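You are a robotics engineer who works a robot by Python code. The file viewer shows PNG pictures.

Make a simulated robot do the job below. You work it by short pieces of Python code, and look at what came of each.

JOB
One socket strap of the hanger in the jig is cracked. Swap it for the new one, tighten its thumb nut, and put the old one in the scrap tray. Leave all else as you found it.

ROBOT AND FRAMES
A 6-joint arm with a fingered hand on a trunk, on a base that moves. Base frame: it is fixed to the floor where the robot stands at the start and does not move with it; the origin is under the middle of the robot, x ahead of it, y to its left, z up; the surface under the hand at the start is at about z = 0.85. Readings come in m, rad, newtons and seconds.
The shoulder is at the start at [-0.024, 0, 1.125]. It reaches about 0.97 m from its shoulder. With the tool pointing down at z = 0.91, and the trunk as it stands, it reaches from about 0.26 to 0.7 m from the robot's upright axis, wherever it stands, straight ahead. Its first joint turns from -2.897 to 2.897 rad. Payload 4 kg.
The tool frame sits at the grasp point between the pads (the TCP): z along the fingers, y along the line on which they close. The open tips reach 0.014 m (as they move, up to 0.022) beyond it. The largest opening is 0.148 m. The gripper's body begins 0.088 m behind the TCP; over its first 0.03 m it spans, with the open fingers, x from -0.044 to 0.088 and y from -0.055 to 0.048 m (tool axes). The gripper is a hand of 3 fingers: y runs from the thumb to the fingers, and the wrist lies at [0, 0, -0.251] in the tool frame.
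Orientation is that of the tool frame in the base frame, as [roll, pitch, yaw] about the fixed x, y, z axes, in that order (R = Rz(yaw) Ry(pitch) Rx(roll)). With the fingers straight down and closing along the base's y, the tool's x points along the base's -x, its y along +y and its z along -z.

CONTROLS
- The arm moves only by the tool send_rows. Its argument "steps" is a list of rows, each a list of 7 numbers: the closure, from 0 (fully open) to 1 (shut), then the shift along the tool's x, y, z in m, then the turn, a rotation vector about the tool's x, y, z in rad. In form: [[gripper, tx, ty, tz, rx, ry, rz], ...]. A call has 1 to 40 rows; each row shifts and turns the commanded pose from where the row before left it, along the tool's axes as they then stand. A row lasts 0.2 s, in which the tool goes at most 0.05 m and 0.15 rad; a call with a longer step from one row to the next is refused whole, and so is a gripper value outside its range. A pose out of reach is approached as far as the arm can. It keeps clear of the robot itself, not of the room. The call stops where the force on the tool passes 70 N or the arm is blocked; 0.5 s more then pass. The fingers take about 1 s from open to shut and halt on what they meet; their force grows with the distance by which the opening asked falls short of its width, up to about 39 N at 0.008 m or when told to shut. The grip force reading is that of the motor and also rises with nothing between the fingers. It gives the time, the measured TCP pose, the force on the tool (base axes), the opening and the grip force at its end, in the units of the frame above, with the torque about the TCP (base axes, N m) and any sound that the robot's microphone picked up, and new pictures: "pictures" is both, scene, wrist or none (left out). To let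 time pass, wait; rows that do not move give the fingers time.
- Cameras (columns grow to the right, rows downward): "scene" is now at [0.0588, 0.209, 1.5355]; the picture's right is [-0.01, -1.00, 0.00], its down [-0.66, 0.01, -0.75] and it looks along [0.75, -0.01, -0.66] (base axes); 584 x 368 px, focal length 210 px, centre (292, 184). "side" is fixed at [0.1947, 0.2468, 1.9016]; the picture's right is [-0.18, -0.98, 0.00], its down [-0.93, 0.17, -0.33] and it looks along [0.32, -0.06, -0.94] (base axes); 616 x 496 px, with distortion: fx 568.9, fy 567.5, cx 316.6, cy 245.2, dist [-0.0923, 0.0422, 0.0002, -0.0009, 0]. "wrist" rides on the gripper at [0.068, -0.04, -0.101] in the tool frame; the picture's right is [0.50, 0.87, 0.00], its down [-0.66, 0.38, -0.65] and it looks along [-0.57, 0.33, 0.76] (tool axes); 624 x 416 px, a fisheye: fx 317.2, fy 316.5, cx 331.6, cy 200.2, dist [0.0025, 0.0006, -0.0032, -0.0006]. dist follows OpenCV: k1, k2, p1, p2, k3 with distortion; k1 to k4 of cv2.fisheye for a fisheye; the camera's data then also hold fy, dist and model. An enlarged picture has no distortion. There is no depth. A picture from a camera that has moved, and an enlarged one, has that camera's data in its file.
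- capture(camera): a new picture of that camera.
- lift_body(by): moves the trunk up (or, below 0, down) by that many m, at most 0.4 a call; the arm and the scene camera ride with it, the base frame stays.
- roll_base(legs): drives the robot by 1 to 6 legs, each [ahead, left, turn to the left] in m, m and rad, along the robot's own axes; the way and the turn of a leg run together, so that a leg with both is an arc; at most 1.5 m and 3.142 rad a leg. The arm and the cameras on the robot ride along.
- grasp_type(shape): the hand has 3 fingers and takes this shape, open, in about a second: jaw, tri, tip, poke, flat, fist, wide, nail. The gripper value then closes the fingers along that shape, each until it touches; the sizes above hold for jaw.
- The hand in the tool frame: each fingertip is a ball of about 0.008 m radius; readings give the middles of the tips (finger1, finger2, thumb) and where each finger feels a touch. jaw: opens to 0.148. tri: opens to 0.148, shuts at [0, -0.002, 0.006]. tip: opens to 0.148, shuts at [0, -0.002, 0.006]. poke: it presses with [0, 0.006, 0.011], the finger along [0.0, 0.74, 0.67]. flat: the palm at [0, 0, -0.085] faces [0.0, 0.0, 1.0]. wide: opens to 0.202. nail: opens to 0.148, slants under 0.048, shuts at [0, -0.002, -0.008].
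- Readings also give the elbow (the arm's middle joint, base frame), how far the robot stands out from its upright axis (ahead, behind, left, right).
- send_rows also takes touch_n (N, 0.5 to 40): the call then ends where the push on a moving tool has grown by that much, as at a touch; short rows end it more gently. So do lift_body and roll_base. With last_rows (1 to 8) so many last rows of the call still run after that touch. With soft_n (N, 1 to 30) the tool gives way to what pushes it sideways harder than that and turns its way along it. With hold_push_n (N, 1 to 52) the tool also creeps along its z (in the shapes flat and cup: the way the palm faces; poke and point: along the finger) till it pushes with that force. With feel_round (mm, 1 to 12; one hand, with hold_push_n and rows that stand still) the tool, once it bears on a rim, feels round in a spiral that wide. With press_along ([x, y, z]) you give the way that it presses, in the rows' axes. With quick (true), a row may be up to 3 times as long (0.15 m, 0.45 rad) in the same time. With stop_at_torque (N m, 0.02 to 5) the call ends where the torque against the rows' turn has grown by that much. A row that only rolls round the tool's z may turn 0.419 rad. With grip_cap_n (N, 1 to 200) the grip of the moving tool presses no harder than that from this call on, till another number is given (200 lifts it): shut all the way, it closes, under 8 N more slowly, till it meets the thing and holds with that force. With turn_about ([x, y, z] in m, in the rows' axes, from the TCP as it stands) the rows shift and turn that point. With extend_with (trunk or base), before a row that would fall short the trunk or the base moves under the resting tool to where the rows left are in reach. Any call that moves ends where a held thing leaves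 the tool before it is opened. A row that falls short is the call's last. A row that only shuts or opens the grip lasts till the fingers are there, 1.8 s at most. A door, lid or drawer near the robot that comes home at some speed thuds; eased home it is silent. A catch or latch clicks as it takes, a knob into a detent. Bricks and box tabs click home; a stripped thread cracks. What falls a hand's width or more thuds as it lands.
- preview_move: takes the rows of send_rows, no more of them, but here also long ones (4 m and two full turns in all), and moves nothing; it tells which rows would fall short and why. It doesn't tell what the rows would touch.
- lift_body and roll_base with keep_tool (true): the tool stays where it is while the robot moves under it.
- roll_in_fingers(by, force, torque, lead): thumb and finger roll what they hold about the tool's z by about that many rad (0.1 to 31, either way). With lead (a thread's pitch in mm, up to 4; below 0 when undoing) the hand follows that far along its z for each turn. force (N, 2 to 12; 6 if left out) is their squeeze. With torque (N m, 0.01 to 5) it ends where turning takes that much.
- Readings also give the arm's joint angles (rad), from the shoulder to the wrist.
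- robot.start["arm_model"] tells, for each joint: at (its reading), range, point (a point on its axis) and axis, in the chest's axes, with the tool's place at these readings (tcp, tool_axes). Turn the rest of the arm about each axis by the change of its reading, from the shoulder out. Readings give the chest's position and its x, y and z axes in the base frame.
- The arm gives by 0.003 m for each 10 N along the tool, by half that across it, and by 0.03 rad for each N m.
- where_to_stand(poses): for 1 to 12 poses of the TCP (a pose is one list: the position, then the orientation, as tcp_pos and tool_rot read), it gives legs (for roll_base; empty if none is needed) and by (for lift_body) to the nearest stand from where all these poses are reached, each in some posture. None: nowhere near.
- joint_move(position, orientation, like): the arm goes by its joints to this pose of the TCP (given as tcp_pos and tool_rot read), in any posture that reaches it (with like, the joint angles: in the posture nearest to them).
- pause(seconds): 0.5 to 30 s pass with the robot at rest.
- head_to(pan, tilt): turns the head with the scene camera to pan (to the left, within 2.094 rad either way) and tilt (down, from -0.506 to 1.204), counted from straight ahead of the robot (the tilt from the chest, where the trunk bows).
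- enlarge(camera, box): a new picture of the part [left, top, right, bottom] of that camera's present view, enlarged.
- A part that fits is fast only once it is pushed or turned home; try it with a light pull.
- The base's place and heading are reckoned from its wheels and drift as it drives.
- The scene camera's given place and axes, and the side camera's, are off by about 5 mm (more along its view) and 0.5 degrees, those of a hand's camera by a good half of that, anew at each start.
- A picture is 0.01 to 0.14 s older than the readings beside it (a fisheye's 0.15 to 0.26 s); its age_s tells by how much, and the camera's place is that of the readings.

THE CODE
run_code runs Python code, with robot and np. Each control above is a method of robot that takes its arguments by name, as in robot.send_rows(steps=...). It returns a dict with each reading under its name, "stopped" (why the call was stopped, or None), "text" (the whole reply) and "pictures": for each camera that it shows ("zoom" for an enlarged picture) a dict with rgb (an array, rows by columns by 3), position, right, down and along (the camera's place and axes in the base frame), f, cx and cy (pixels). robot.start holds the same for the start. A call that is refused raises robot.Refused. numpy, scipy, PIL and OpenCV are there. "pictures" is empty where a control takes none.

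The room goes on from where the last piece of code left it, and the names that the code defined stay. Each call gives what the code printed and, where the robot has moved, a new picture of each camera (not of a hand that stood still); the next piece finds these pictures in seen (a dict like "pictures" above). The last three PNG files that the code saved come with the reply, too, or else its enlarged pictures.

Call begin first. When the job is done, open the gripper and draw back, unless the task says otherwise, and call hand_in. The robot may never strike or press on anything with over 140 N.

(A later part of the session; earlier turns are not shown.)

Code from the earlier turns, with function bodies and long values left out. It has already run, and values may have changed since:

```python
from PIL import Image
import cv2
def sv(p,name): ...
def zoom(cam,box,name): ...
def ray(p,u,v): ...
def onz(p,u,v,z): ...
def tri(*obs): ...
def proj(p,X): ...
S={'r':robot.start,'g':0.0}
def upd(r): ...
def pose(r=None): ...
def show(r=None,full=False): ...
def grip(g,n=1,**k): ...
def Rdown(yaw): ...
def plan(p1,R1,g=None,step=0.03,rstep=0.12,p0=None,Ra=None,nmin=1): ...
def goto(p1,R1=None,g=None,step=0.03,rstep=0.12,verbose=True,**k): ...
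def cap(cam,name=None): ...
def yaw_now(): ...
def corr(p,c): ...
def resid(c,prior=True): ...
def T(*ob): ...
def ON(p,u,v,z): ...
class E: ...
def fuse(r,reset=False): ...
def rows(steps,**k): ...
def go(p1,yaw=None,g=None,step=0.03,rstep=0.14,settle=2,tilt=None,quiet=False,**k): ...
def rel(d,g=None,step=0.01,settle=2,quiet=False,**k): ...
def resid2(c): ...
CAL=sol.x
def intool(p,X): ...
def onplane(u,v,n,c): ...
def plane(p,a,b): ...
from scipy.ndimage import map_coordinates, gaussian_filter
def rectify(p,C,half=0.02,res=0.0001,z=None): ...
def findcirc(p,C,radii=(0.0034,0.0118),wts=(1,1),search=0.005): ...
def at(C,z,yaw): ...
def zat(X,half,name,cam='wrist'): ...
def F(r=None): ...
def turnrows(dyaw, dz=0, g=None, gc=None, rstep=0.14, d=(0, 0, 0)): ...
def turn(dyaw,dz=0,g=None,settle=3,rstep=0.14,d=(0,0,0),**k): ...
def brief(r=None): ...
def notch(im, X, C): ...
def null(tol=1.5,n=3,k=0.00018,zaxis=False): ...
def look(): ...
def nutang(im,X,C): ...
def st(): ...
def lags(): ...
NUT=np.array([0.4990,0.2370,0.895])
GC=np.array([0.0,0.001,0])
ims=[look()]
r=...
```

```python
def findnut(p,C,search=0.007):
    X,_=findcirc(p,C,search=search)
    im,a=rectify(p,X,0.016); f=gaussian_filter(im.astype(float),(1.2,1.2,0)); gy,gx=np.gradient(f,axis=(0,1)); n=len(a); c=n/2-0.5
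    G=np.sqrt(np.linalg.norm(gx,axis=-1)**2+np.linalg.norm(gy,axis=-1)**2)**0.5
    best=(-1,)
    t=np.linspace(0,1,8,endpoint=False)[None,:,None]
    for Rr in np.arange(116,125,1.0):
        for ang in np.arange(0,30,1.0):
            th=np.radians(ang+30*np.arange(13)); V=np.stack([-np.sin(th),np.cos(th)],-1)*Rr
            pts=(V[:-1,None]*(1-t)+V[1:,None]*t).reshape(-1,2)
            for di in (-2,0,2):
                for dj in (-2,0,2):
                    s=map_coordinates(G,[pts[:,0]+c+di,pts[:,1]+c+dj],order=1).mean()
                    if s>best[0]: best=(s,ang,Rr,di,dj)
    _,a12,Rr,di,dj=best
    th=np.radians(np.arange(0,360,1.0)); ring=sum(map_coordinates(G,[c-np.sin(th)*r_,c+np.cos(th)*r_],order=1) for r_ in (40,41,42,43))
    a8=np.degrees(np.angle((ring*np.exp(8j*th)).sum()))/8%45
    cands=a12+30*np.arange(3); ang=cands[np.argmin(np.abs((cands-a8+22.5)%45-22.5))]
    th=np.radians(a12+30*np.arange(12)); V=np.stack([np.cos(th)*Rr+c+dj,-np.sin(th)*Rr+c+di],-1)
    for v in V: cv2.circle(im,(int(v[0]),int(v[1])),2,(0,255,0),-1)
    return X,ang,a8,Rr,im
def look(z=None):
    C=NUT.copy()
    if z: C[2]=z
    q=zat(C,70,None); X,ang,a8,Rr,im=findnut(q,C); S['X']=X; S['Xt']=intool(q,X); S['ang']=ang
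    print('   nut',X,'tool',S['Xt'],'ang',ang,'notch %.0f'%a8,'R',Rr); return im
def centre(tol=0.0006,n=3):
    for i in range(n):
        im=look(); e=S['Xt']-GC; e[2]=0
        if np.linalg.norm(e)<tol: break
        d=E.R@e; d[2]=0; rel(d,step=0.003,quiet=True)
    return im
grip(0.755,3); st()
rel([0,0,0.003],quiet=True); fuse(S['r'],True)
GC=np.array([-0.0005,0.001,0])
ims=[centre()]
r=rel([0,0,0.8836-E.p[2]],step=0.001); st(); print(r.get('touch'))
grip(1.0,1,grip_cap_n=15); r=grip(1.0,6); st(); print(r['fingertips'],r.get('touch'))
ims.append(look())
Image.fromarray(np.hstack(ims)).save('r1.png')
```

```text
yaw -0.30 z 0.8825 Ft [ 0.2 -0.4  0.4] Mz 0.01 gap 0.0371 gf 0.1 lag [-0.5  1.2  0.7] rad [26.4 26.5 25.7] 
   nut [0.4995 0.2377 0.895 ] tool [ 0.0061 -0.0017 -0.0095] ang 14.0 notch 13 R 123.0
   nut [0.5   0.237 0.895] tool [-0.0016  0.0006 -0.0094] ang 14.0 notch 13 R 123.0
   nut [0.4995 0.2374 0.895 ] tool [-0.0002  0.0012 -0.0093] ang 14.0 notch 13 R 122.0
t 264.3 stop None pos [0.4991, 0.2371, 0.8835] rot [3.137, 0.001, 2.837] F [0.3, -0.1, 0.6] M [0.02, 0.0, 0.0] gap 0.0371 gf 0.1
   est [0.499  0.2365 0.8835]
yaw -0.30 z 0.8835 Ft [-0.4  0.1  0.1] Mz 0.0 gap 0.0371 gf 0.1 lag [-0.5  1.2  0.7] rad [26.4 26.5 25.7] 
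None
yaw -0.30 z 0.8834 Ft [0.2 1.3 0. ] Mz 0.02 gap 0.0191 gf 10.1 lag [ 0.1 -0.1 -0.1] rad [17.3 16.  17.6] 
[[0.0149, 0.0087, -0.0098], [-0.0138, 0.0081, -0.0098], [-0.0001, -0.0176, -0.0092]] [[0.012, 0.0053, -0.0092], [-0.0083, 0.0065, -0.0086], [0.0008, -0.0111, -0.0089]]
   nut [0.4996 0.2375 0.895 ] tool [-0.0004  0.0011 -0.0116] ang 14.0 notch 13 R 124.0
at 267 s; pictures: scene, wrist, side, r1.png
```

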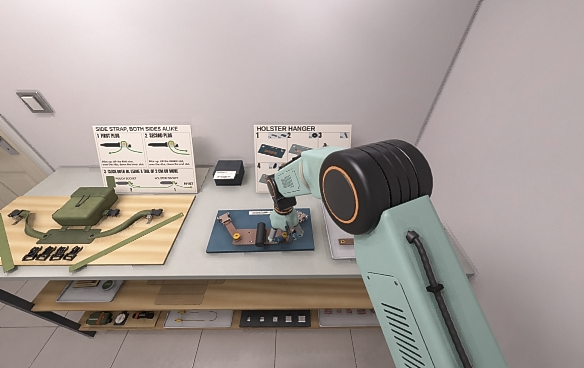

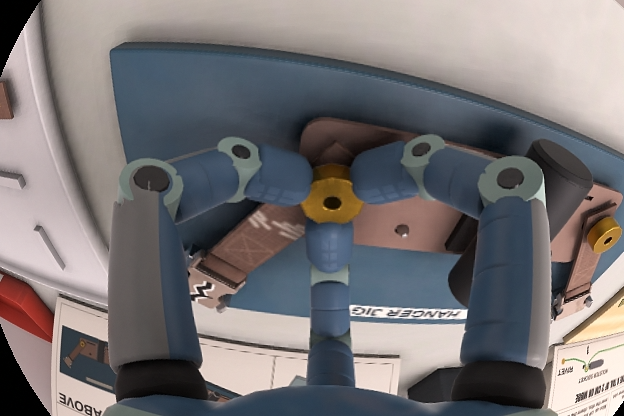

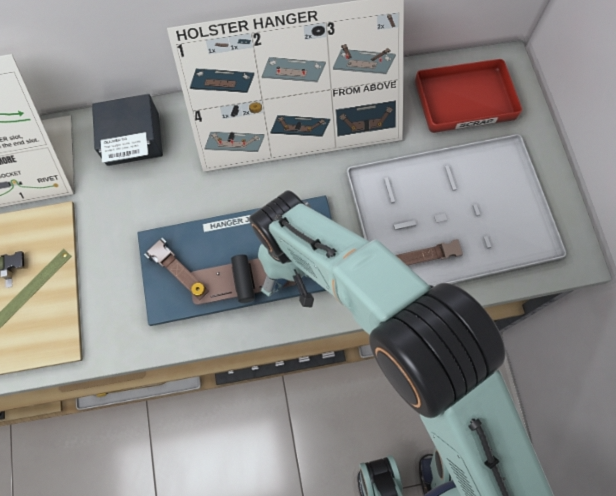

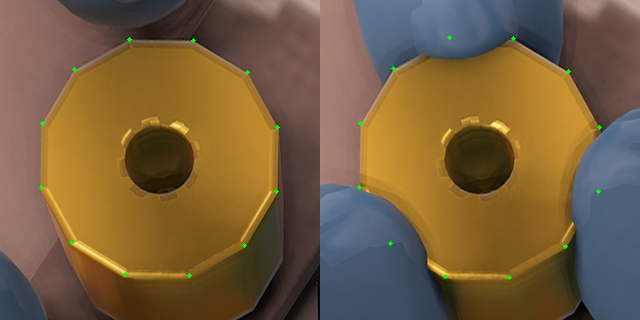

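```python
grip(1.0,4); st()
ims=[]
for i in range(10):
    ft=E.R.T@F(); d=np.array([(ft[0]-4)*0.0002,ft[1]*0.0001,0]); d=np.clip(d,-0.0005,0.0005)
    r=turn(0.08,d=E.R@d); st(); print('      ',np.array(r['fingertips'])[:,2],r.get('touch'))
    if i%2==1: ims.append(look())
    if np.abs(lags()).max()>7.5 or np.linalg.norm(F()[:2])>10: break
ims.append(look())
Image.fromarray(np.hstack(ims[-5:])).save('r1.png')
```

```text
yaw -0.30 z 0.8834 Ft [ 0.   1.2 -0.1] Mz -0.02 gap 0.0191 gf 10.9 lag [ 0.1 -0.1 -0.1] rad [17.3 16.  17.6] 
yaw -0.23 z 0.8833 Ft [0.5 1.9 0. ] Mz -0.09 gap 0.0193 gf 14.7 lag [ 0.1 -0.1  0.3] rad [17.3 16.  15.5] 
       [-0.0098 -0.0098 -0.0095] [[0.0116, 0.0059, -0.0094], [-0.008, 0.0055, -0.0088], [0.0006, -0.0109, -0.0091]]
yaw -0.15 z 0.8833 Ft [0.6 1.3 0.1] Mz -0.11 gap 0.0189 gf 15.2 lag [ 1.8 -0.1 -0.1] rad [17.9 16.  15.9] 
       [-0.009  -0.0098 -0.0084] [[0.0102, 0.006, -0.0089], [-0.0095, 0.0051, -0.0087], [0.0002, -0.0105, -0.0089]]
   nut [0.5007 0.2377 0.895 ] tool [-0.0005  0.0009 -0.0117] ang 15.0 notch 13 R 124.0
yaw -0.07 z 0.8831 Ft [2.7 1.  0.2] Mz -0.15 gap 0.0188 gf 15.5 lag [ 1.8 -0.2 -0.9] rad [17.9 15.2 15.7] 
       [-0.009  -0.0084 -0.0098] [[0.0113, 0.0055, -0.009], [-0.0086, 0.0052, -0.0091], [-0.0002, -0.0118, -0.0091]]
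yaw 0.01 z 0.8830 Ft [3.6 2.5 0.1] Mz -0.2 gap 0.019 gf 14.9 lag [ 1.8 -0.2 -0.9] rad [17.9 15.2 15.7] 
       [-0.009  -0.0084 -0.0098] [[0.0113, 0.0059, -0.0089], [-0.0091, 0.0049, -0.008], [-0.0012, -0.012, -0.0091]]
   nut [0.5011 0.237  0.895 ] tool [-0.0003  0.0002 -0.012 ] ang 15.0 notch 13 R 124.0
yaw 0.09 z 0.8829 Ft [3.3 3.1 0.1] Mz -0.29 gap 0.0191 gf 15.4 lag [ 2.4  0.2 -0.9] rad [17.8 15.  15.7] 
       [-0.0095 -0.0095 -0.0098] [[0.0108, 0.0057, -0.0087], [-0.0093, 0.0048, -0.0083], [-0.0007, -0.0125, -0.0083]]
yaw 0.17 z 0.8829 Ft [ 2.3  4.  -0.2] Mz -0.25 gap 0.0196 gf 14.9 lag [ 1.4 -0.1 -0.9] rad [17.1 14.7 15.7] 
       [-0.0087 -0.0093 -0.0098] [[0.0114, 0.005, -0.0087], [-0.0077, 0.0062, -0.0091], [-0.0006, -0.0122, -0.0089]]
   nut [0.5011 0.2372 0.895 ] tool [ 0.     -0.0002 -0.0121] ang 23.0 notch 22 R 122.0
yaw 0.25 z 0.8829 Ft [2.2 4.5 0.3] Mz -0.21 gap 0.0189 gf 14.6 lag [ 0.9 -0.1 -0.9] rad [17.3 14.7 15.7] 
       [-0.0093 -0.0093 -0.0098] [[0.0117, 0.0048, -0.0099], [-0.0085, 0.0052, -0.0094], [-0.001, -0.0118, -0.0091]]
yaw 0.33 z 0.8829 Ft [5.1 3.1 0.1] Mz -0.21 gap 0.0189 gf 14.7 lag [ 0.9 -0.1  0.2] rad [17.3 14.7 18.1] 
       [-0.0093 -0.0093 -0.0082] [[0.0129, 0.0046, -0.0089], [-0.008, 0.0038, -0.0089], [0.0002, -0.0137, -0.0093]]
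   nut [0.5013 0.2377 0.895 ] tool [ 0.0004 -0.0006 -0.0121] ang 34.0 notch 32 R 123.0
yaw 0.41 z 0.8829 Ft [4.  3.8 0.3] Mz -0.19 gap 0.019 gf 15.2 lag [ 0.9 -0.1  0.2] rad [17.3 14.7 18.1] 
       [-0.0093 -0.0093 -0.0082] [[0.0122, 0.0052, -0.0088], [-0.0077, 0.004, -0.009], [-0.0006, -0.0132, -0.0086]]
yaw 0.49 z 0.8831 Ft [4.7 4.1 0.1] Mz -0.23 gap 0.019 gf 15.7 lag [ 0.9 -0.3  0.2] rad [17.3 15.3 18.1] 
       [-0.0093 -0.0094 -0.0082] [[0.012, 0.0052, -0.0095], [-0.0077, 0.0039, -0.0086], [-0.0013, -0.0137, -0.0088]]
   nut [0.501  0.2383 0.895 ] tool [ 0.0001 -0.0006 -0.0119] ang 43.0 notch 41 R 117.0
   nut [0.501  0.2383 0.895 ] tool [ 0.0001 -0.0006 -0.0119] ang 43.0 notch 41 R 117.0
at 277 s; pictures: scene, wrist, side, r1.png
```

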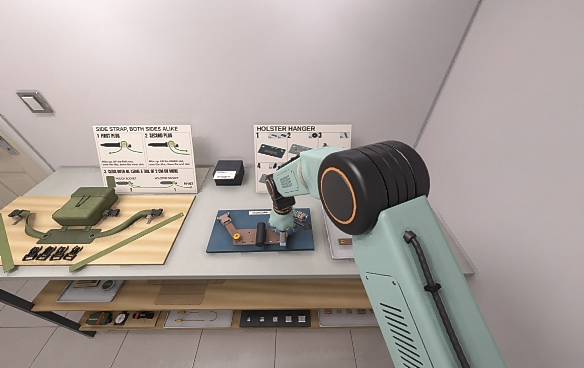

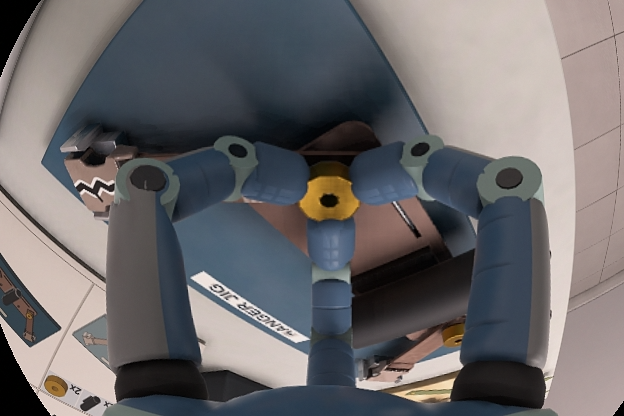

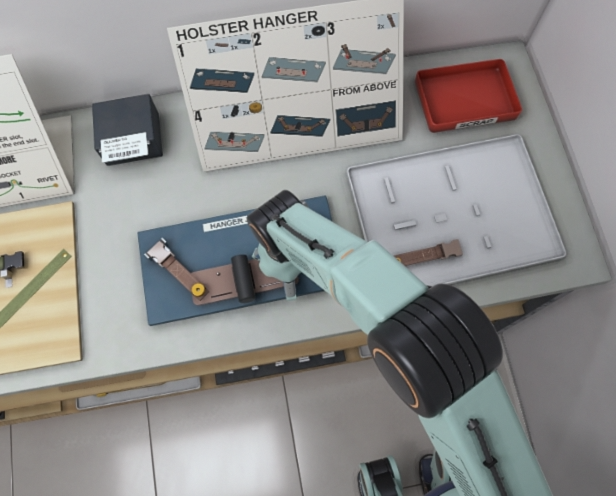

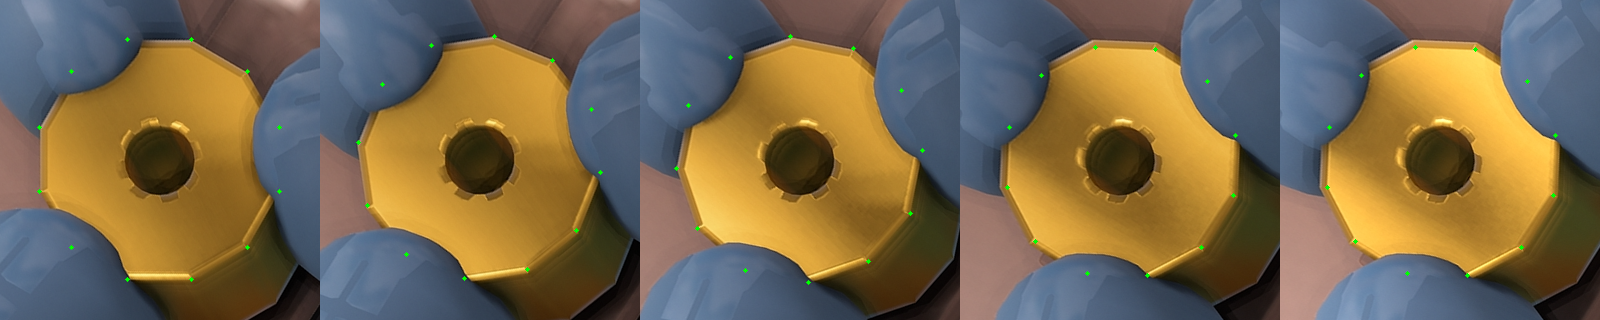

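```python
ims=[]
for i in range(6):
    ft=E.R.T@F(); d=np.array([(ft[0]-2)*0.0002,(ft[1]-1)*0.0002,0]); d=np.clip(d,-0.0008,0.0008)
    r=turn(0.21,d=E.R@d,dz=0.00003,rstep=0.11); st()
    ims.append(look())
    if np.abs(lags()).max()>7.5 or np.linalg.norm(F()[:2])>10: break
Image.fromarray(np.hstack(ims[-5:])).save('r1.png')
```

```text
yaw 0.70 z 0.8831 Ft [ 4.2  4.  -0.2] Mz -0.17 gap 0.019 gf 14.4 lag [ 0.9 -0.3  0.2] rad [17.3 15.3 18.1] 
   nut [0.5006 0.2389 0.895 ] tool [-0.0002 -0.0005 -0.0119] ang 53.0 notch 7 R 117.0
yaw 0.91 z 0.8830 Ft [ 2.4  3.6 -0.1] Mz -0.14 gap 0.0191 gf 15.6 lag [-0.6 -0.3  0. ] rad [16.9 15.3 17.4] 
   nut [0.5    0.2394 0.895 ] tool [-0.0005 -0.0003 -0.012 ] ang 67.0 notch 20 R 118.0
yaw 1.12 z 0.8830 Ft [ 4.   2.3 -0.4] Mz -0.09 gap 0.0191 gf 14.9 lag [-0.6  1.3 -0.1] rad [16.9 15.9 18.2] 
   nut [0.4996 0.2397 0.895 ] tool [-0.0005 -0.0004 -0.012 ] ang 77.0 notch 31 R 118.0
yaw 1.33 z 0.8831 Ft [3.8 4.8 0. ] Mz -0.12 gap 0.019 gf 14.3 lag [-0.6  1.1 -0.1] rad [16.9 14.6 16.7] 
   nut [0.4991 0.2397 0.895 ] tool [-0.0006 -0.0002 -0.0119] ang 0.0 notch 44 R 116.0
yaw 1.55 z 0.8832 Ft [ 2.2  3.  -0. ] Mz -0.04 gap 0.019 gf 15.0 lag [-0.6 -0.5 -0.1] rad [16.9 15.5 16.7] 
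   nut [0.4984 0.2395 0.895 ] tool [-0.0006 -0.0003 -0.0118] ang 15.0 notch 13 R 117.0
yaw 1.76 z 0.8832 Ft [2.  3.9 0.1] Mz -0.06 gap 0.0192 gf 15.0 lag [-0.6 -0.5 -0.1] rad [16.9 15.5 16.7] 
   nut [0.4979 0.2397 0.895 ] tool [-0.0007 -0.0002 -0.0118] ang 27.0 notch 26 R 117.0
at 284 s; pictures: scene, wrist, side, r1.png
```

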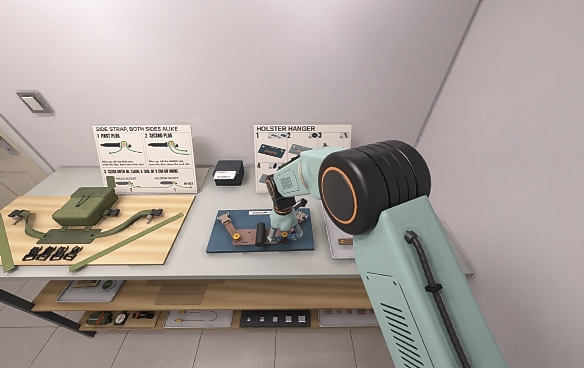

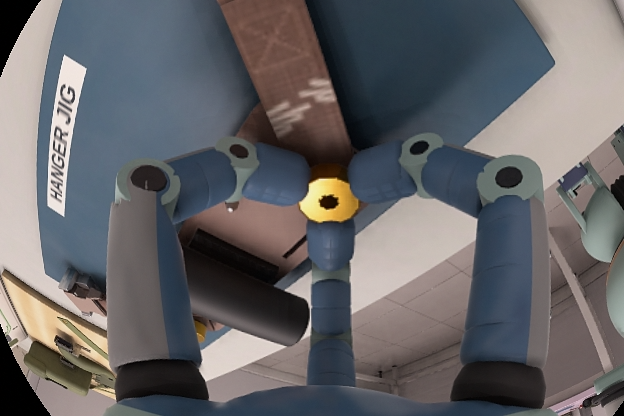

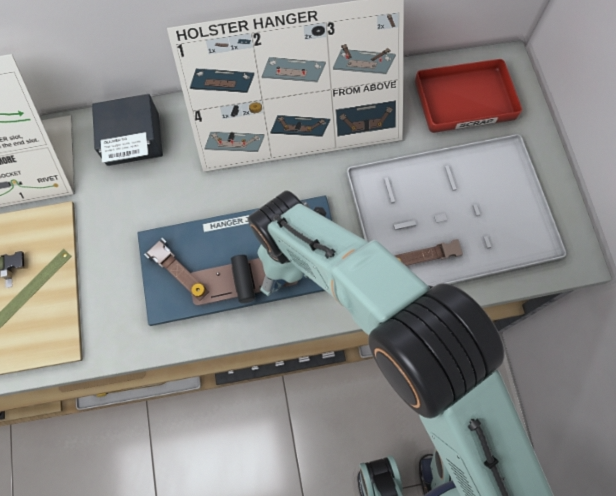

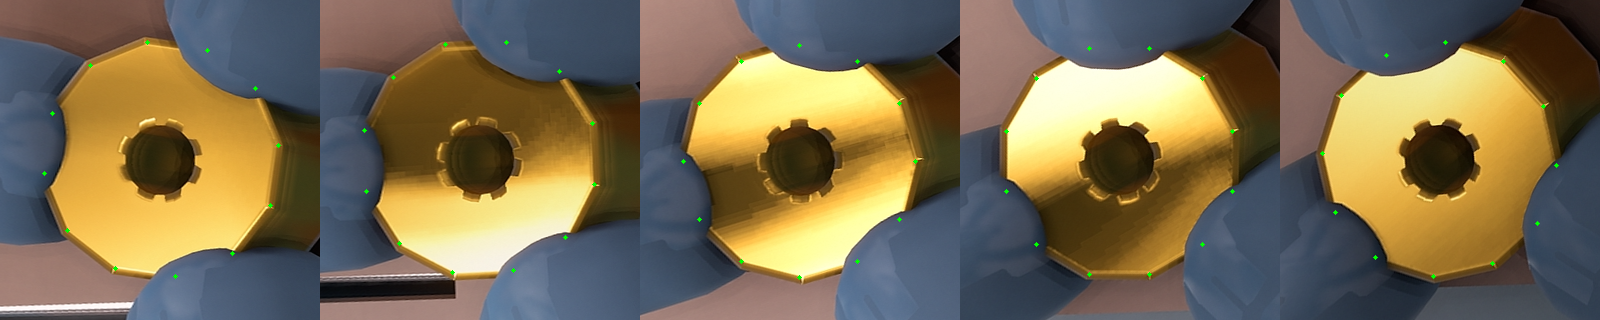

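```python
TOT=[115.0]; NZ=[0.895]
def regrip(yaw,zg,force=7,up=0.010):
    grip(0.755,2); rel([0,0,up],quiet=True)
    go(at(NUT,E.p[2],yaw),yaw,quiet=True,touch_n=None) if False else None
    d=yaw-S['yaw']; turn(d,rstep=0.145,settle=2) if abs(d)<5.4 else (turn(d/2,rstep=0.145,settle=0),turn(d/2,rstep=0.145,settle=2))
    go(at(NUT,E.p[2],yaw),yaw,quiet=True)
    rel([0,0,zg+0.002-E.p[2]],step=0.002,quiet=True,touch_n=4)
    for i in range(3):
        im=look(NZ[0]); e=S['Xt']-GC; e[2]=0
        d=E.R@e; d[2]=zg-E.p[2]
        if np.linalg.norm(e)<0.0007 and i>0: break
        rel(d,step=0.002,quiet=True)
    grip(1.0,1,grip_cap_n=force); grip(1.0,6); st(); print('   ',S['r'].get('touch'))
    return im
NUT=np.array([0.4992,0.2378,0.895]); GC=np.array([-0.0003,0.0008,0])
ims=[regrip(-3.9,0.8840)]
for i in range(8):
    f=F(); d=np.clip(f*0.0003,-0.0008,0.0008); d[2]=np.clip((f[2]+1.5)*0.0003,-0.0005,0.0005)
    r=turn(0.7,d=d,dz=0.0001); TOT[0]+=np.degrees(0.7); st()
    if i%2==1: ims.append(look(NZ[0]))
    if np.abs(lags()).max()>7.5 or np.linalg.norm(F())>9: break
Image.fromarray(np.hstack(ims[-5:])).save('r1.png'); print(TOT)
```

```text
nut [0.498 0.238 0.895] tool [-0.0012  0.0014 -0.0088] ang 27.0 notch 26 R 121.0
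   nut [0.4976 0.2375 0.895 ] tool [-0.0001  0.0014 -0.011 ] ang 27.0 notch 26 R 121.0
yaw -3.90 z 0.8840 Ft [0.1 0.7 0.2] Mz -0.02 gap 0.0191 gf 4.5 lag [0.2 0.  0.7] rad [17.9 17.1 17.4] 
    [[0.0113, 0.0052, -0.0083], [-0.0104, 0.0046, -0.0085], [0.0003, -0.0106, -0.008]]
yaw -3.20 z 0.8845 Ft [-0.1  2.4 -0.1] Mz -0.05 gap 0.0192 gf 6.7 lag [ 0.2 -0.9  0.7] rad [17.5 16.4 17.4] 
yaw -2.50 z 0.8849 Ft [-0.   0.3  0.1] Mz -0.04 gap 0.019 gf 6.7 lag [0.1 0.4 0.7] rad [17.4 15.6 17.4] 
   nut [0.4965 0.2366 0.895 ] tool [-0.0015  0.0004 -0.0101] ang 13.0 notch 13 R 124.0
yaw -1.80 z 0.8855 Ft [1.1 2.9 0.2] Mz -0.02 gap 0.0187 gf 6.8 lag [0.1 0.4 0.7] rad [17.4 15.6 17.4] 
yaw -1.10 z 0.8858 Ft [ 0.1  2.  -0.2] Mz 0.0 gap 0.0187 gf 6.8 lag [0.2 0.9 0.7] rad [17.7 16.9 17.4] 
   nut [0.4996 0.2355 0.895 ] tool [-0.0024  0.0009 -0.0092] ang 2.0 notch 2 R 121.0
yaw -0.40 z 0.8864 Ft [0.7 3.3 1.5] Mz -0.03 gap 0.019 gf 7.1 lag [0.2 0.5 0.7] rad [18.3 17.5 17.4] 
yaw 0.30 z 0.8865 Ft [-0.2  1.2  1. ] Mz -0.02 gap 0.019 gf 7.4 lag [0.2 0.5 0.7] rad [18.3 17.5 17.4] 
   nut [0.5018 0.2398 0.895 ] tool [-0.0029  0.0013 -0.0085] ang 82.0 notch 37 R 121.0
yaw 1.00 z 0.8868 Ft [1.2 2.5 1.1] Mz -0.06 gap 0.019 gf 7.0 lag [0.2 0.5 0.7] rad [18.3 17.5 17.4] 
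yaw 1.70 z 0.8868 Ft [0.1 2.7 1. ] Mz -0.04 gap 0.019 gf 6.9 lag [0.2 0.5 0.7] rad [18.3 17.5 17.4] 
   nut [0.4971 0.2414 0.895 ] tool [-0.0034  0.0017 -0.0082] ang 72.0 notch 27 R 120.0
[np.float64(435.85636527326096)]
at 315 s; pictures: scene, wrist, side, r1.png
```

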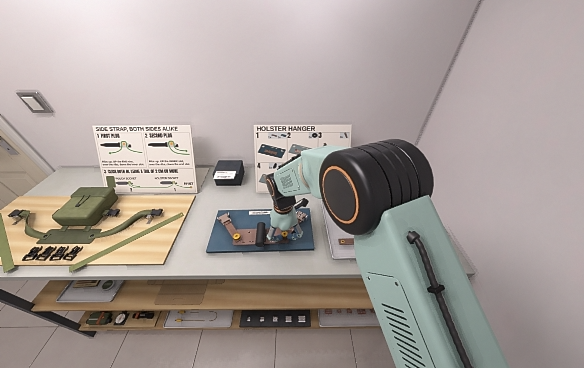

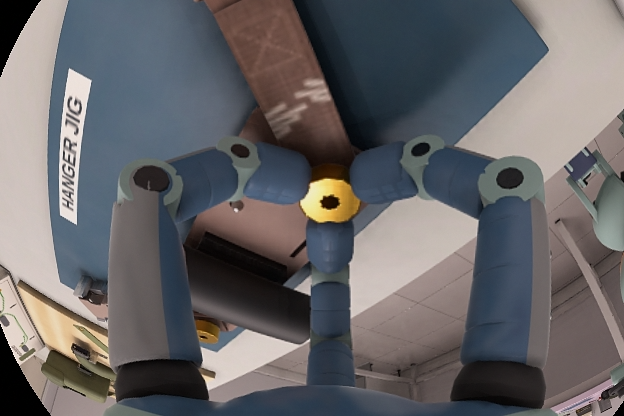

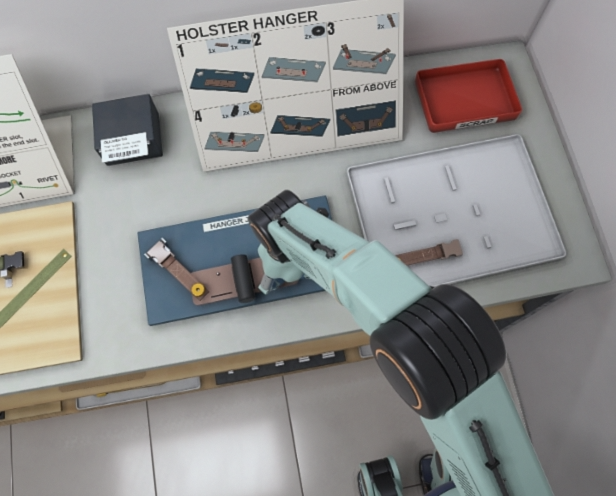

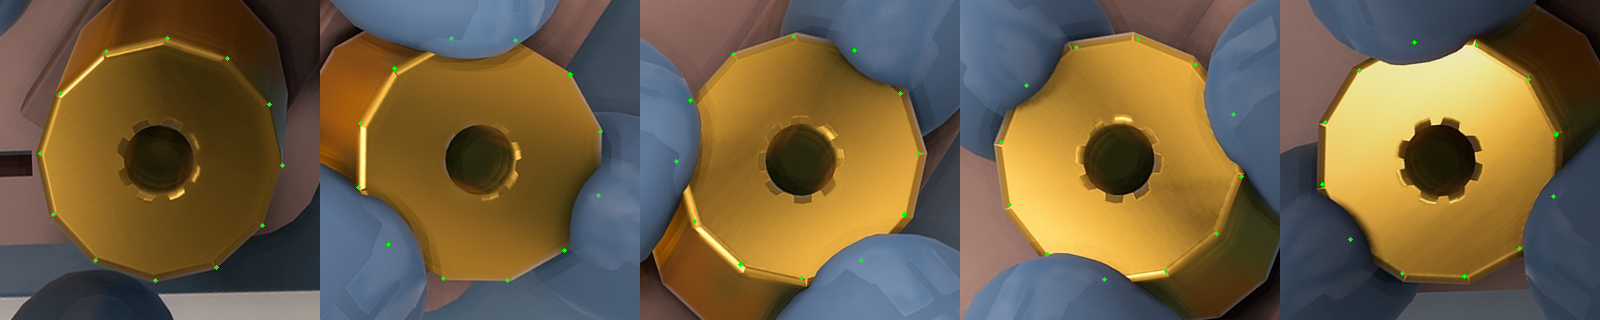

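```python
TOT[0]=430
for i in range(4):
    rel([0,0,-0.0005],settle=5,quiet=True); st()
    if F()[2]>0.6: break
grip(0.755,3); st()
rel([0,0,0.012],quiet=True)
def views(C,yaws,half=70,z=None):
    out=[]
    for y in yaws:
        go(at(NUT,z or E.p[2],y),y,quiet=True); out.append(zat(C,half,None))
    return out
vs=views(NUT,[1.7,-1.1,-3.9],z=0.905)
def trinut(vs,C):
    ob=[];ims=[]
    for q in vs:
        X,ang,a8,Rr,im=findnut(q,C); u,v=proj(corr(q,CAL),X); ob.append((q,u,v)); ims.append(im); print(X,ang,Rr)
    X,res=T(*ob); print('nut 3D',X,res); return X,ims
X,ims=trinut(vs,np.array([NUT[0],NUT[1],0.897]))
Image.fromarray(np.hstack([q['rgb'] for q in vs])).save('r1.png')
```

```text
yaw 1.70 z 0.8863 Ft [0.3 3.5 0.5] Mz -0.01 gap 0.0191 gf 6.9 lag [0.2 0.5 0.7] rad [18.3 17.5 17.4] 
yaw 1.70 z 0.8859 Ft [0.3 3.2 0.7] Mz -0.01 gap 0.019 gf 7.2 lag [0.2 0.5 0.7] rad [18.3 17.5 17.4] 
yaw 1.70 z 0.8858 Ft [-0.1  3.3 -0.3] Mz 0.0 gap 0.0191 gf 6.9 lag [0.2 0.5 0.7] rad [18.3 17.5 17.4] 
yaw 1.70 z 0.8853 Ft [ 0.   3.  -0.1] Mz -0.01 gap 0.0191 gf 7.3 lag [0.2 0.5 0.7] rad [18.3 17.5 17.4] 
yaw 1.70 z 0.8853 Ft [-0.2  0.8  0. ] Mz 0.0 gap 0.0357 gf 0.0 lag [-0.5 -0.2 -0.1] rad [26.5 26.  25.4] 
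[0.499  0.2379 0.897 ] 73.0 116.0
[0.5002 0.2374 0.897 ] 73.0 122.0
[0.4988 0.2374 0.897 ] 74.0 120.0
nut 3D [0.4995 0.2374 0.8979] [0.0002, 0.0004, 0.0002]
at 333 s; pictures: scene, wrist, side, r1.png
```

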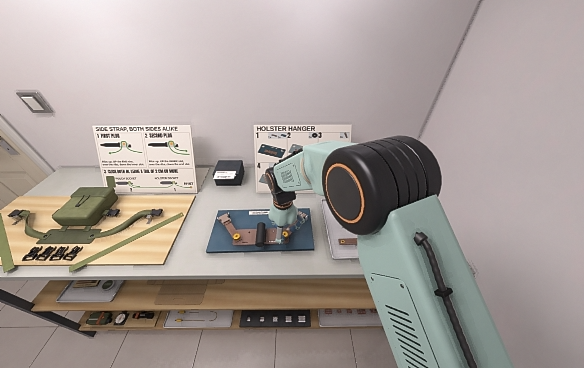

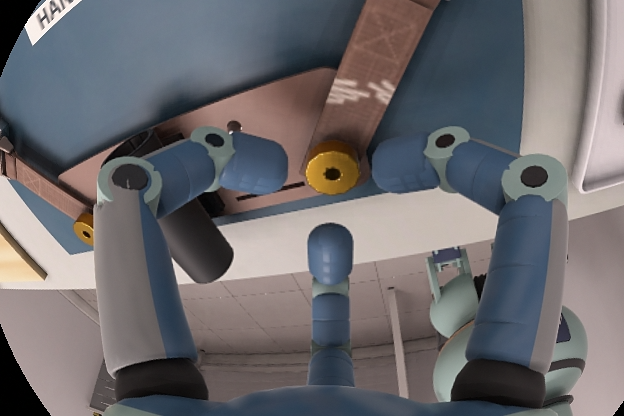

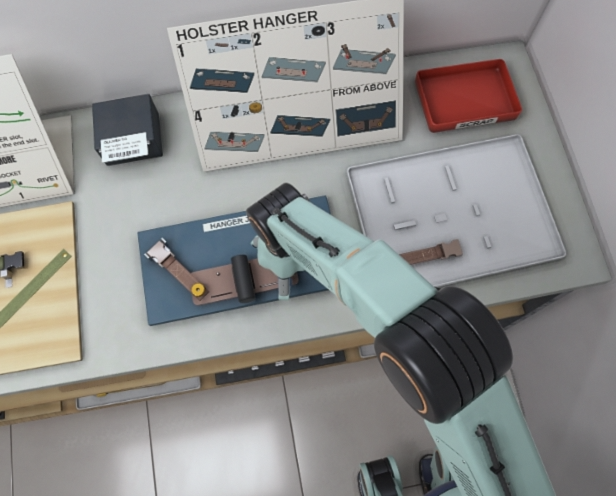

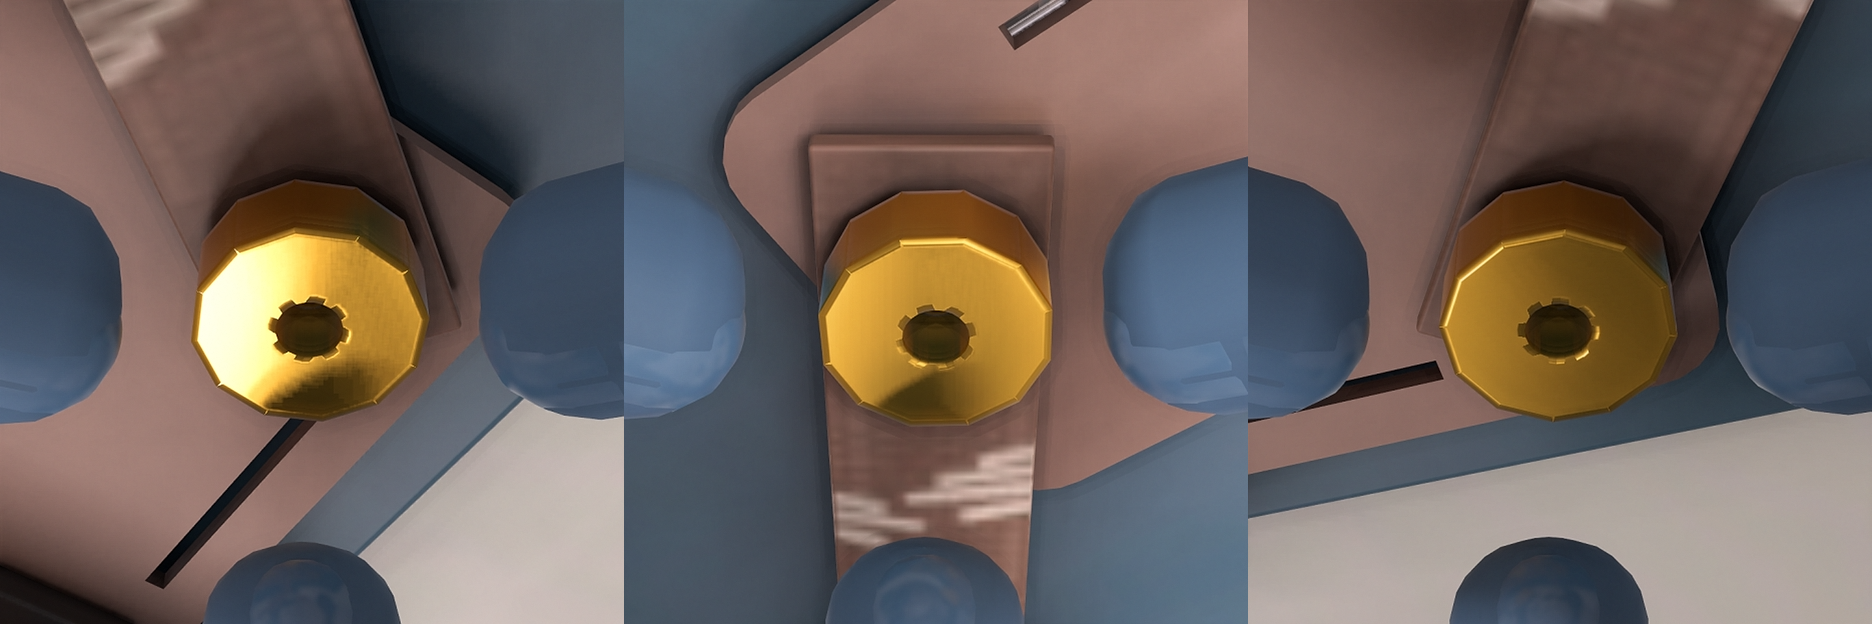

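```python
print('A',T((vs[0],461,328),(vs[1],186,143)))
print('B',T((vs[1],429,143),(vs[2],169,331)))
print('slot',T((vs[1],390,49),(vs[2],195,377)))
NUT=np.array([0.4993,0.2375,0.895]); NZ[0]=0.8975
go(at(NUT,0.888,-3.9),-3.9,step=0.003,quiet=True)
def settle_on(zg,force):
    for i in range(3):
        im=look(NZ[0]); e=S['Xt']-GC; e[2]=0
        d=E.R@e; d[2]=zg-E.p[2]
        if np.linalg.norm(e)<0.0007 and i>0: break
        rel(d,step=0.002,quiet=True)
    grip(1.0,1,grip_cap_n=force); grip(1.0,6); st(); print('   ',S['r'].get('touch')); return im
ims=[settle_on(0.8845,7)]
z0=E.p[2]
for i in range(8):
    f=F(); d=np.clip(f*0.0002,-0.0006,0.0006); d[2]=np.clip((f[2]+0.3)*0.0003,-0.0005,0.0005)
    r=turn(0.7,d=d,dz=0.00018,settle=4); TOT[0]+=np.degrees(0.7); st(); print('    ',r['text'].split('sound')[-1][:80] if 'sound' in r['text'] else '')
    if i%2==1: ims.append(look(NZ[0]+E.p[2]-z0))
    if np.abs(lags()).max()>7.5 or np.linalg.norm(F())>9: break
Image.fromarray(np.hstack(ims[-5:])).save('r1.png'); print(TOT)
```

```text
A (array([0.4802, 0.2348, 0.8846]), [0.0004, 0.0004])
B (array([0.494 , 0.2554, 0.8846]), [0.0003, 0.0003])
slot (array([0.4844, 0.2561, 0.881 ]), [0.0009, 0.0009])
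   nut [0.4998 0.2367 0.8975] tool [ 0.0004  0.0011 -0.0095] ang 73.0 notch 26 R 118.0
   nut [0.4995 0.2368 0.8975] tool [-0.0006  0.0006 -0.0126] ang 74.0 notch 27 R 119.0
yaw -3.90 z 0.8848 Ft [-1.1  2.2 -0.2] Mz 0.0 gap 0.0198 gf 6.5 lag [-0.9 -0.1  0.2] rad [17.1 16.9 17.2] 
    [[0.0096, 0.0045, -0.009], [-0.0101, 0.0046, -0.0079], [0.0002, -0.0108, -0.0092]]
yaw -3.20 z 0.8851 Ft [-0.2  0.1 -0.2] Mz -0.01 gap 0.0195 gf 4.8 lag [-0.3 -0.1  0.2] rad [16.9 16.9 17.2] 
     
yaw -2.50 z 0.8854 Ft [ 0.3  0.1 -0. ] Mz -0.04 gap 0.0195 gf 5.7 lag [-0.3 -0.1  0.2] rad [16.9 16.9 17.2] 
     
   nut [0.4977 0.2382 0.8981] tool [-0.0003 -0.001  -0.0127] ang 61.0 notch 14 R 121.0
yaw -1.80 z 0.8856 Ft [0.7 1.1 0. ] Mz 0.0 gap 0.0195 gf 4.8 lag [-0.3  0.8  0.2] rad [16.9 16.3 17.2] 
     
yaw -1.09 z 0.8860 Ft [0.9 3.5 0.7] Mz -0.03 gap 0.0195 gf 7.0 lag [-0.3  0.8  0.2] rad [16.9 16.3 17.2] 
     
   nut [0.4971 0.2373 0.8987] tool [ 0.0005 -0.0008 -0.0127] ang 50.0 notch 4 R 121.0
yaw -0.39 z 0.8860 Ft [1.3 4.4 0.3] Mz -0.02 gap 0.0196 gf 6.9 lag [-0.3  0.8  0.2] rad [16.9 16.3 17.2] 
     
yaw 0.31 z 0.8862 Ft [1.4 3.1 0.6] Mz -0.01 gap 0.02 gf 7.1 lag [-1.2  0.8  0.2] rad [17.  17.2 17.2] 
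     
   nut [0.4997 0.2371 0.8989] tool [-0.0002 -0.0007 -0.0127] ang 40.0 notch 37 R 121.0
yaw 1.00 z 0.8864 Ft [1.8 2.  0.5] Mz -0.04 gap 0.0201 gf 6.8 lag [-1.2  0.8  0.2] rad [17.  17.2 17.2] 
     
yaw 1.70 z 0.8867 Ft [1.8 3.2 0.6] Mz -0.04 gap 0.0206 gf 6.7 lag [-1.2  0.8  0.2] rad [17.  17.2 17.2] 
     
   nut [0.4998 0.2388 0.8994] tool [-0.0001 -0.0009 -0.0127] ang 31.0 notch 28 R 116.0
[np.float64(750.856365273261)]
at 353 s; pictures: scene, wrist, side, r1.png
```

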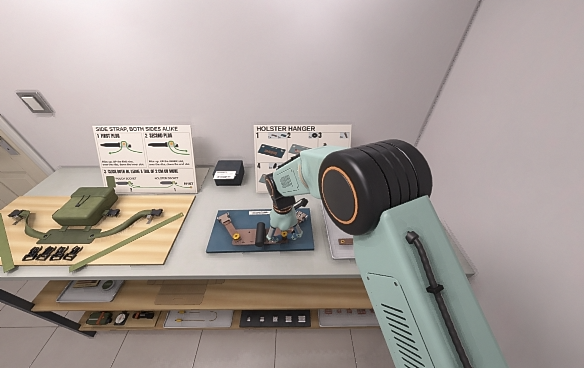

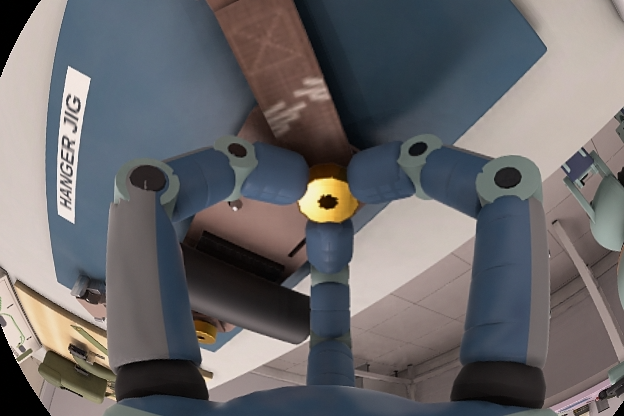

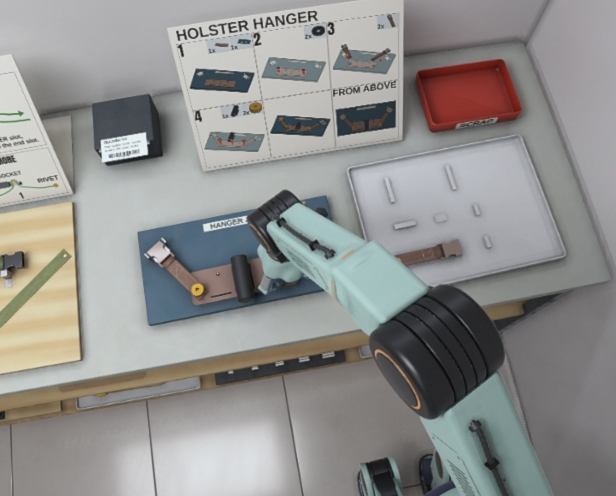

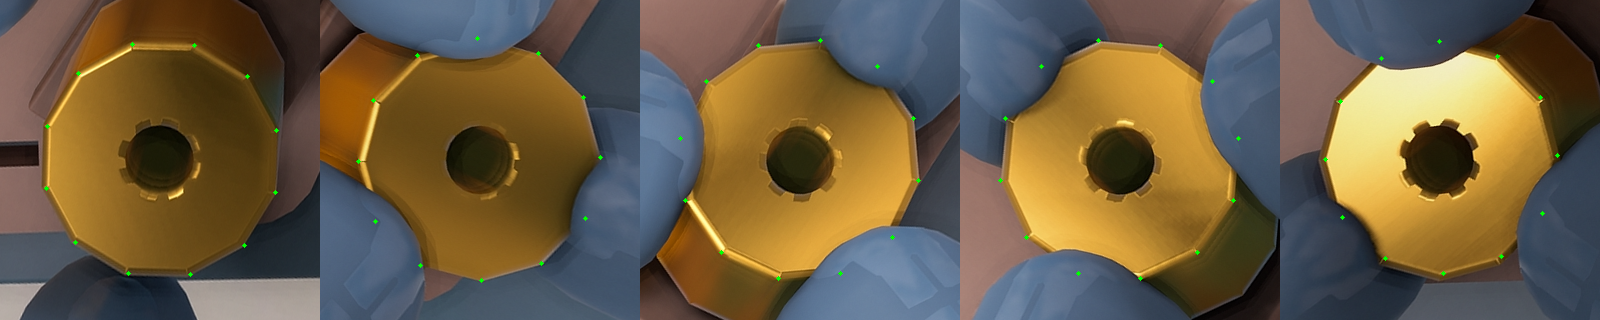

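```python
TOT[0]=750
for i in range(10):
    f=F(); d=np.clip(f*0.0002,-0.0004,0.0004); d[2]=-0.0006
    rel(d,settle=5,quiet=True); st()
    if F()[2]>2.5: break
q=zat(np.array([0.524,0.2795,0.88]),45,'pin.png')
```

```text
yaw 1.70 z 0.8861 Ft [-0.1  3.   0. ] Mz -0.06 gap 0.0206 gf 7.2 lag [-1.2  0.8  0.2] rad [17.  17.2 17.2] 
yaw 1.70 z 0.8855 Ft [ 0.1  1.1 -0.3] Mz 0.01 gap 0.0196 gf 4.8 lag [-1.2  0.9  0.2] rad [17.  16.4 17.2] 
yaw 1.70 z 0.8849 Ft [-0.2  2.6 -1.3] Mz -0.02 gap 0.0197 gf 7.7 lag [-1.2  0.9  0.2] rad [17.  16.4 17.2] 
yaw 1.70 z 0.8844 Ft [-0.1 -0.7 -1.9] Mz 0.03 gap 0.0204 gf 6.8 lag [-0.4  1.   0.2] rad [16.1 16.5 17.2] 
yaw 1.70 z 0.8838 Ft [ 0.1 -0.4 -2.2] Mz 0.01 gap 0.02 gf 7.1 lag [-0.4  1.   0.2] rad [16.1 16.5 17.2] 
yaw 1.70 z 0.8834 Ft [ 0.1 -0.  -4.2] Mz -0.04 gap 0.0203 gf 7.1 lag [-0.4  1.   0.2] rad [16.1 16.5 17.2]
at 361 s; pictures: scene, wrist, side, pin.png
```

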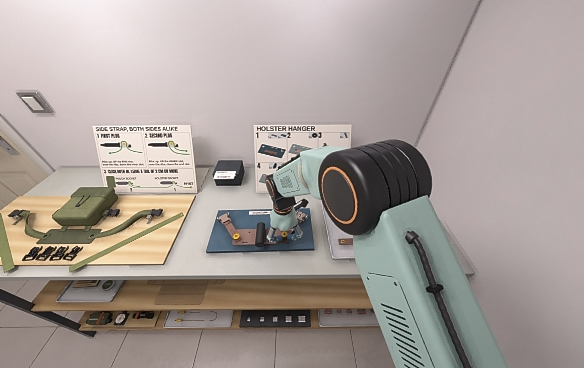

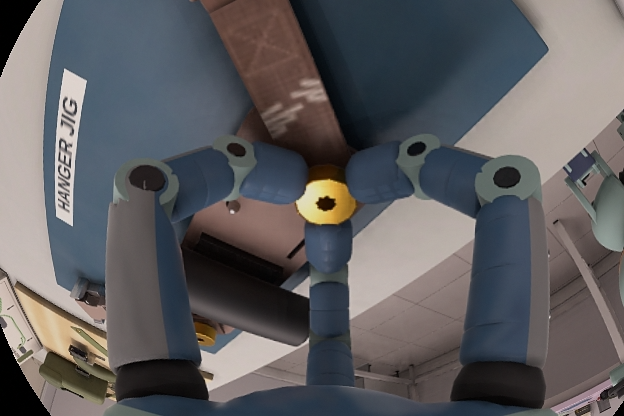

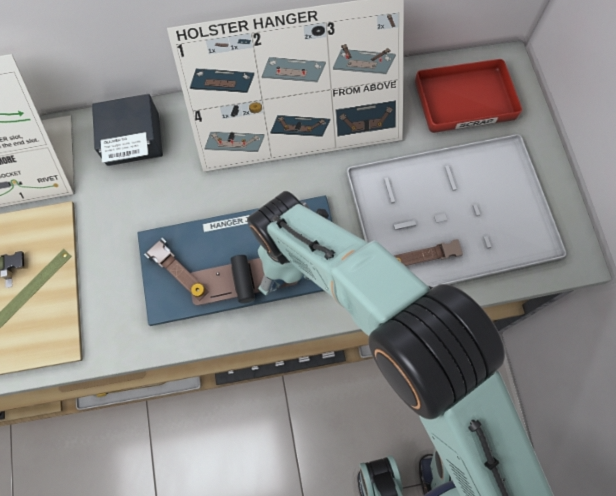

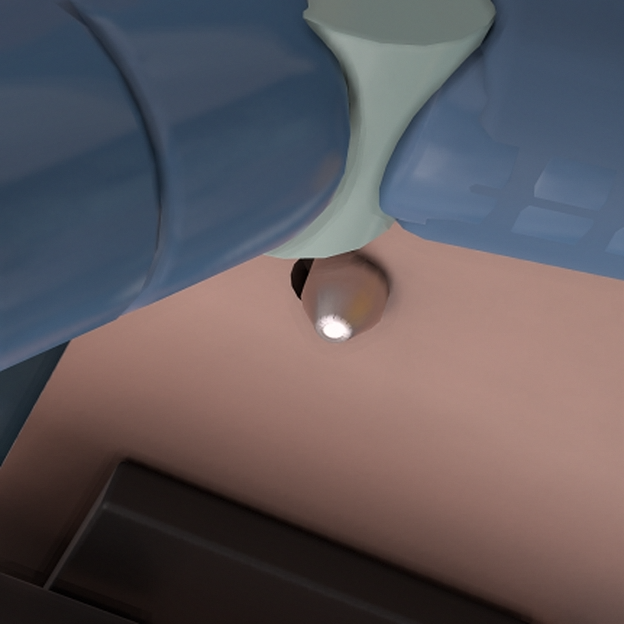

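```python
FRAY=np.array([0.524,0.222,0.8825])
def shift_px(a,b,uv,half=16):
    u,v=int(uv[0]),int(uv[1]); A=cv2.cvtColor(a,cv2.COLOR_RGB2GRAY).astype(np.float32); B=cv2.cvtColor(b,cv2.COLOR_RGB2GRAY).astype(np.float32)
    t=A[v-half:v+half,u-half:u+half]; m=10; w=B[v-half-m:v+half+m,u-half-m:u+half+m]
    t=cv2.resize(t,None,fx=4,fy=4,interpolation=cv2.INTER_CUBIC); w=cv2.resize(w,None,fx=4,fy=4,interpolation=cv2.INTER_CUBIC)
    r=cv2.matchTemplate(w,t,cv2.TM_CCOEFF_NORMED); _,mx,_,loc=cv2.minMaxLoc(r); return (np.array(loc)/4-m),round(mx,2)
def lifttest(h=0.003):
    upd(robot.pause(seconds=0.5)); a=cap('wrist'); uv=proj(a,FRAY); lab=proj(a,[0.60,0.315,0.868])
    rel([0,0,h],step=0.001,settle=3,quiet=True); r=upd(robot.pause(seconds=1.5)); f=F(); b=cap('wrist')
    s1=shift_px(a['rgb'],b['rgb'],uv,12); s2=shift_px(a['rgb'],b['rgb'],lab,14)
    print('  lift test F',f,'fray shift',s1,'label shift',s2)
    Image.fromarray(np.hstack([a['rgb'],b['rgb']])).save('lift.png')
    return f,s1,s2
def stroke(sign=1,n=8,fz=0.0,lead=0.0009):
    z0=E.p[2]
    for i in range(n):
        f=F(); d=np.clip(f*0.0002,-0.0005,0.0005); d[2]=np.clip((f[2]-fz)*0.0002,-0.0003,0.0003)
        r=turn(0.7*sign,d=d,dz=sign*lead*0.7/6.283,settle=4); TOT[0]+=sign*np.degrees(0.7)
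        if i%2==1 or 'sound' in r: st()
        if 'sound' in r: print(r['sound'])
        if np.abs(lags()).max()>7.5 or np.linalg.norm(F())>9 or abs(r['moment'][2])>0.15: st(); print('break'); break
    print('total',TOT[0],'rise',E.p[2]-z0)
rel([0,0,0.0022],step=0.001,settle=4,quiet=True); st()
lifttest()
rel([0,0,-0.003],step=0.001,settle=4,quiet=True); st()
```

```text
yaw 1.70 z 0.8856 Ft [-0.5  1.4 -1.1] Mz 0.01 gap 0.0202 gf 5.0 lag [-0.4  0.8  0.2] rad [17.2 17.1 17.2] 
  lift test F [-0.73 -0.09 -0.72] fray shift (array([-0.25, -2.25]), 1.0) label shift (array([ 1.25, -4.5 ]), 0.53)
yaw 1.70 z 0.8854 Ft [-0.   0.2 -1.9] Mz -0.03 gap 0.02 gf 4.9 lag [-1.3  0.8  0.1] rad [17.  16.8 17.5]
at 368 s; pictures: scene, wrist, side, lift.png
```

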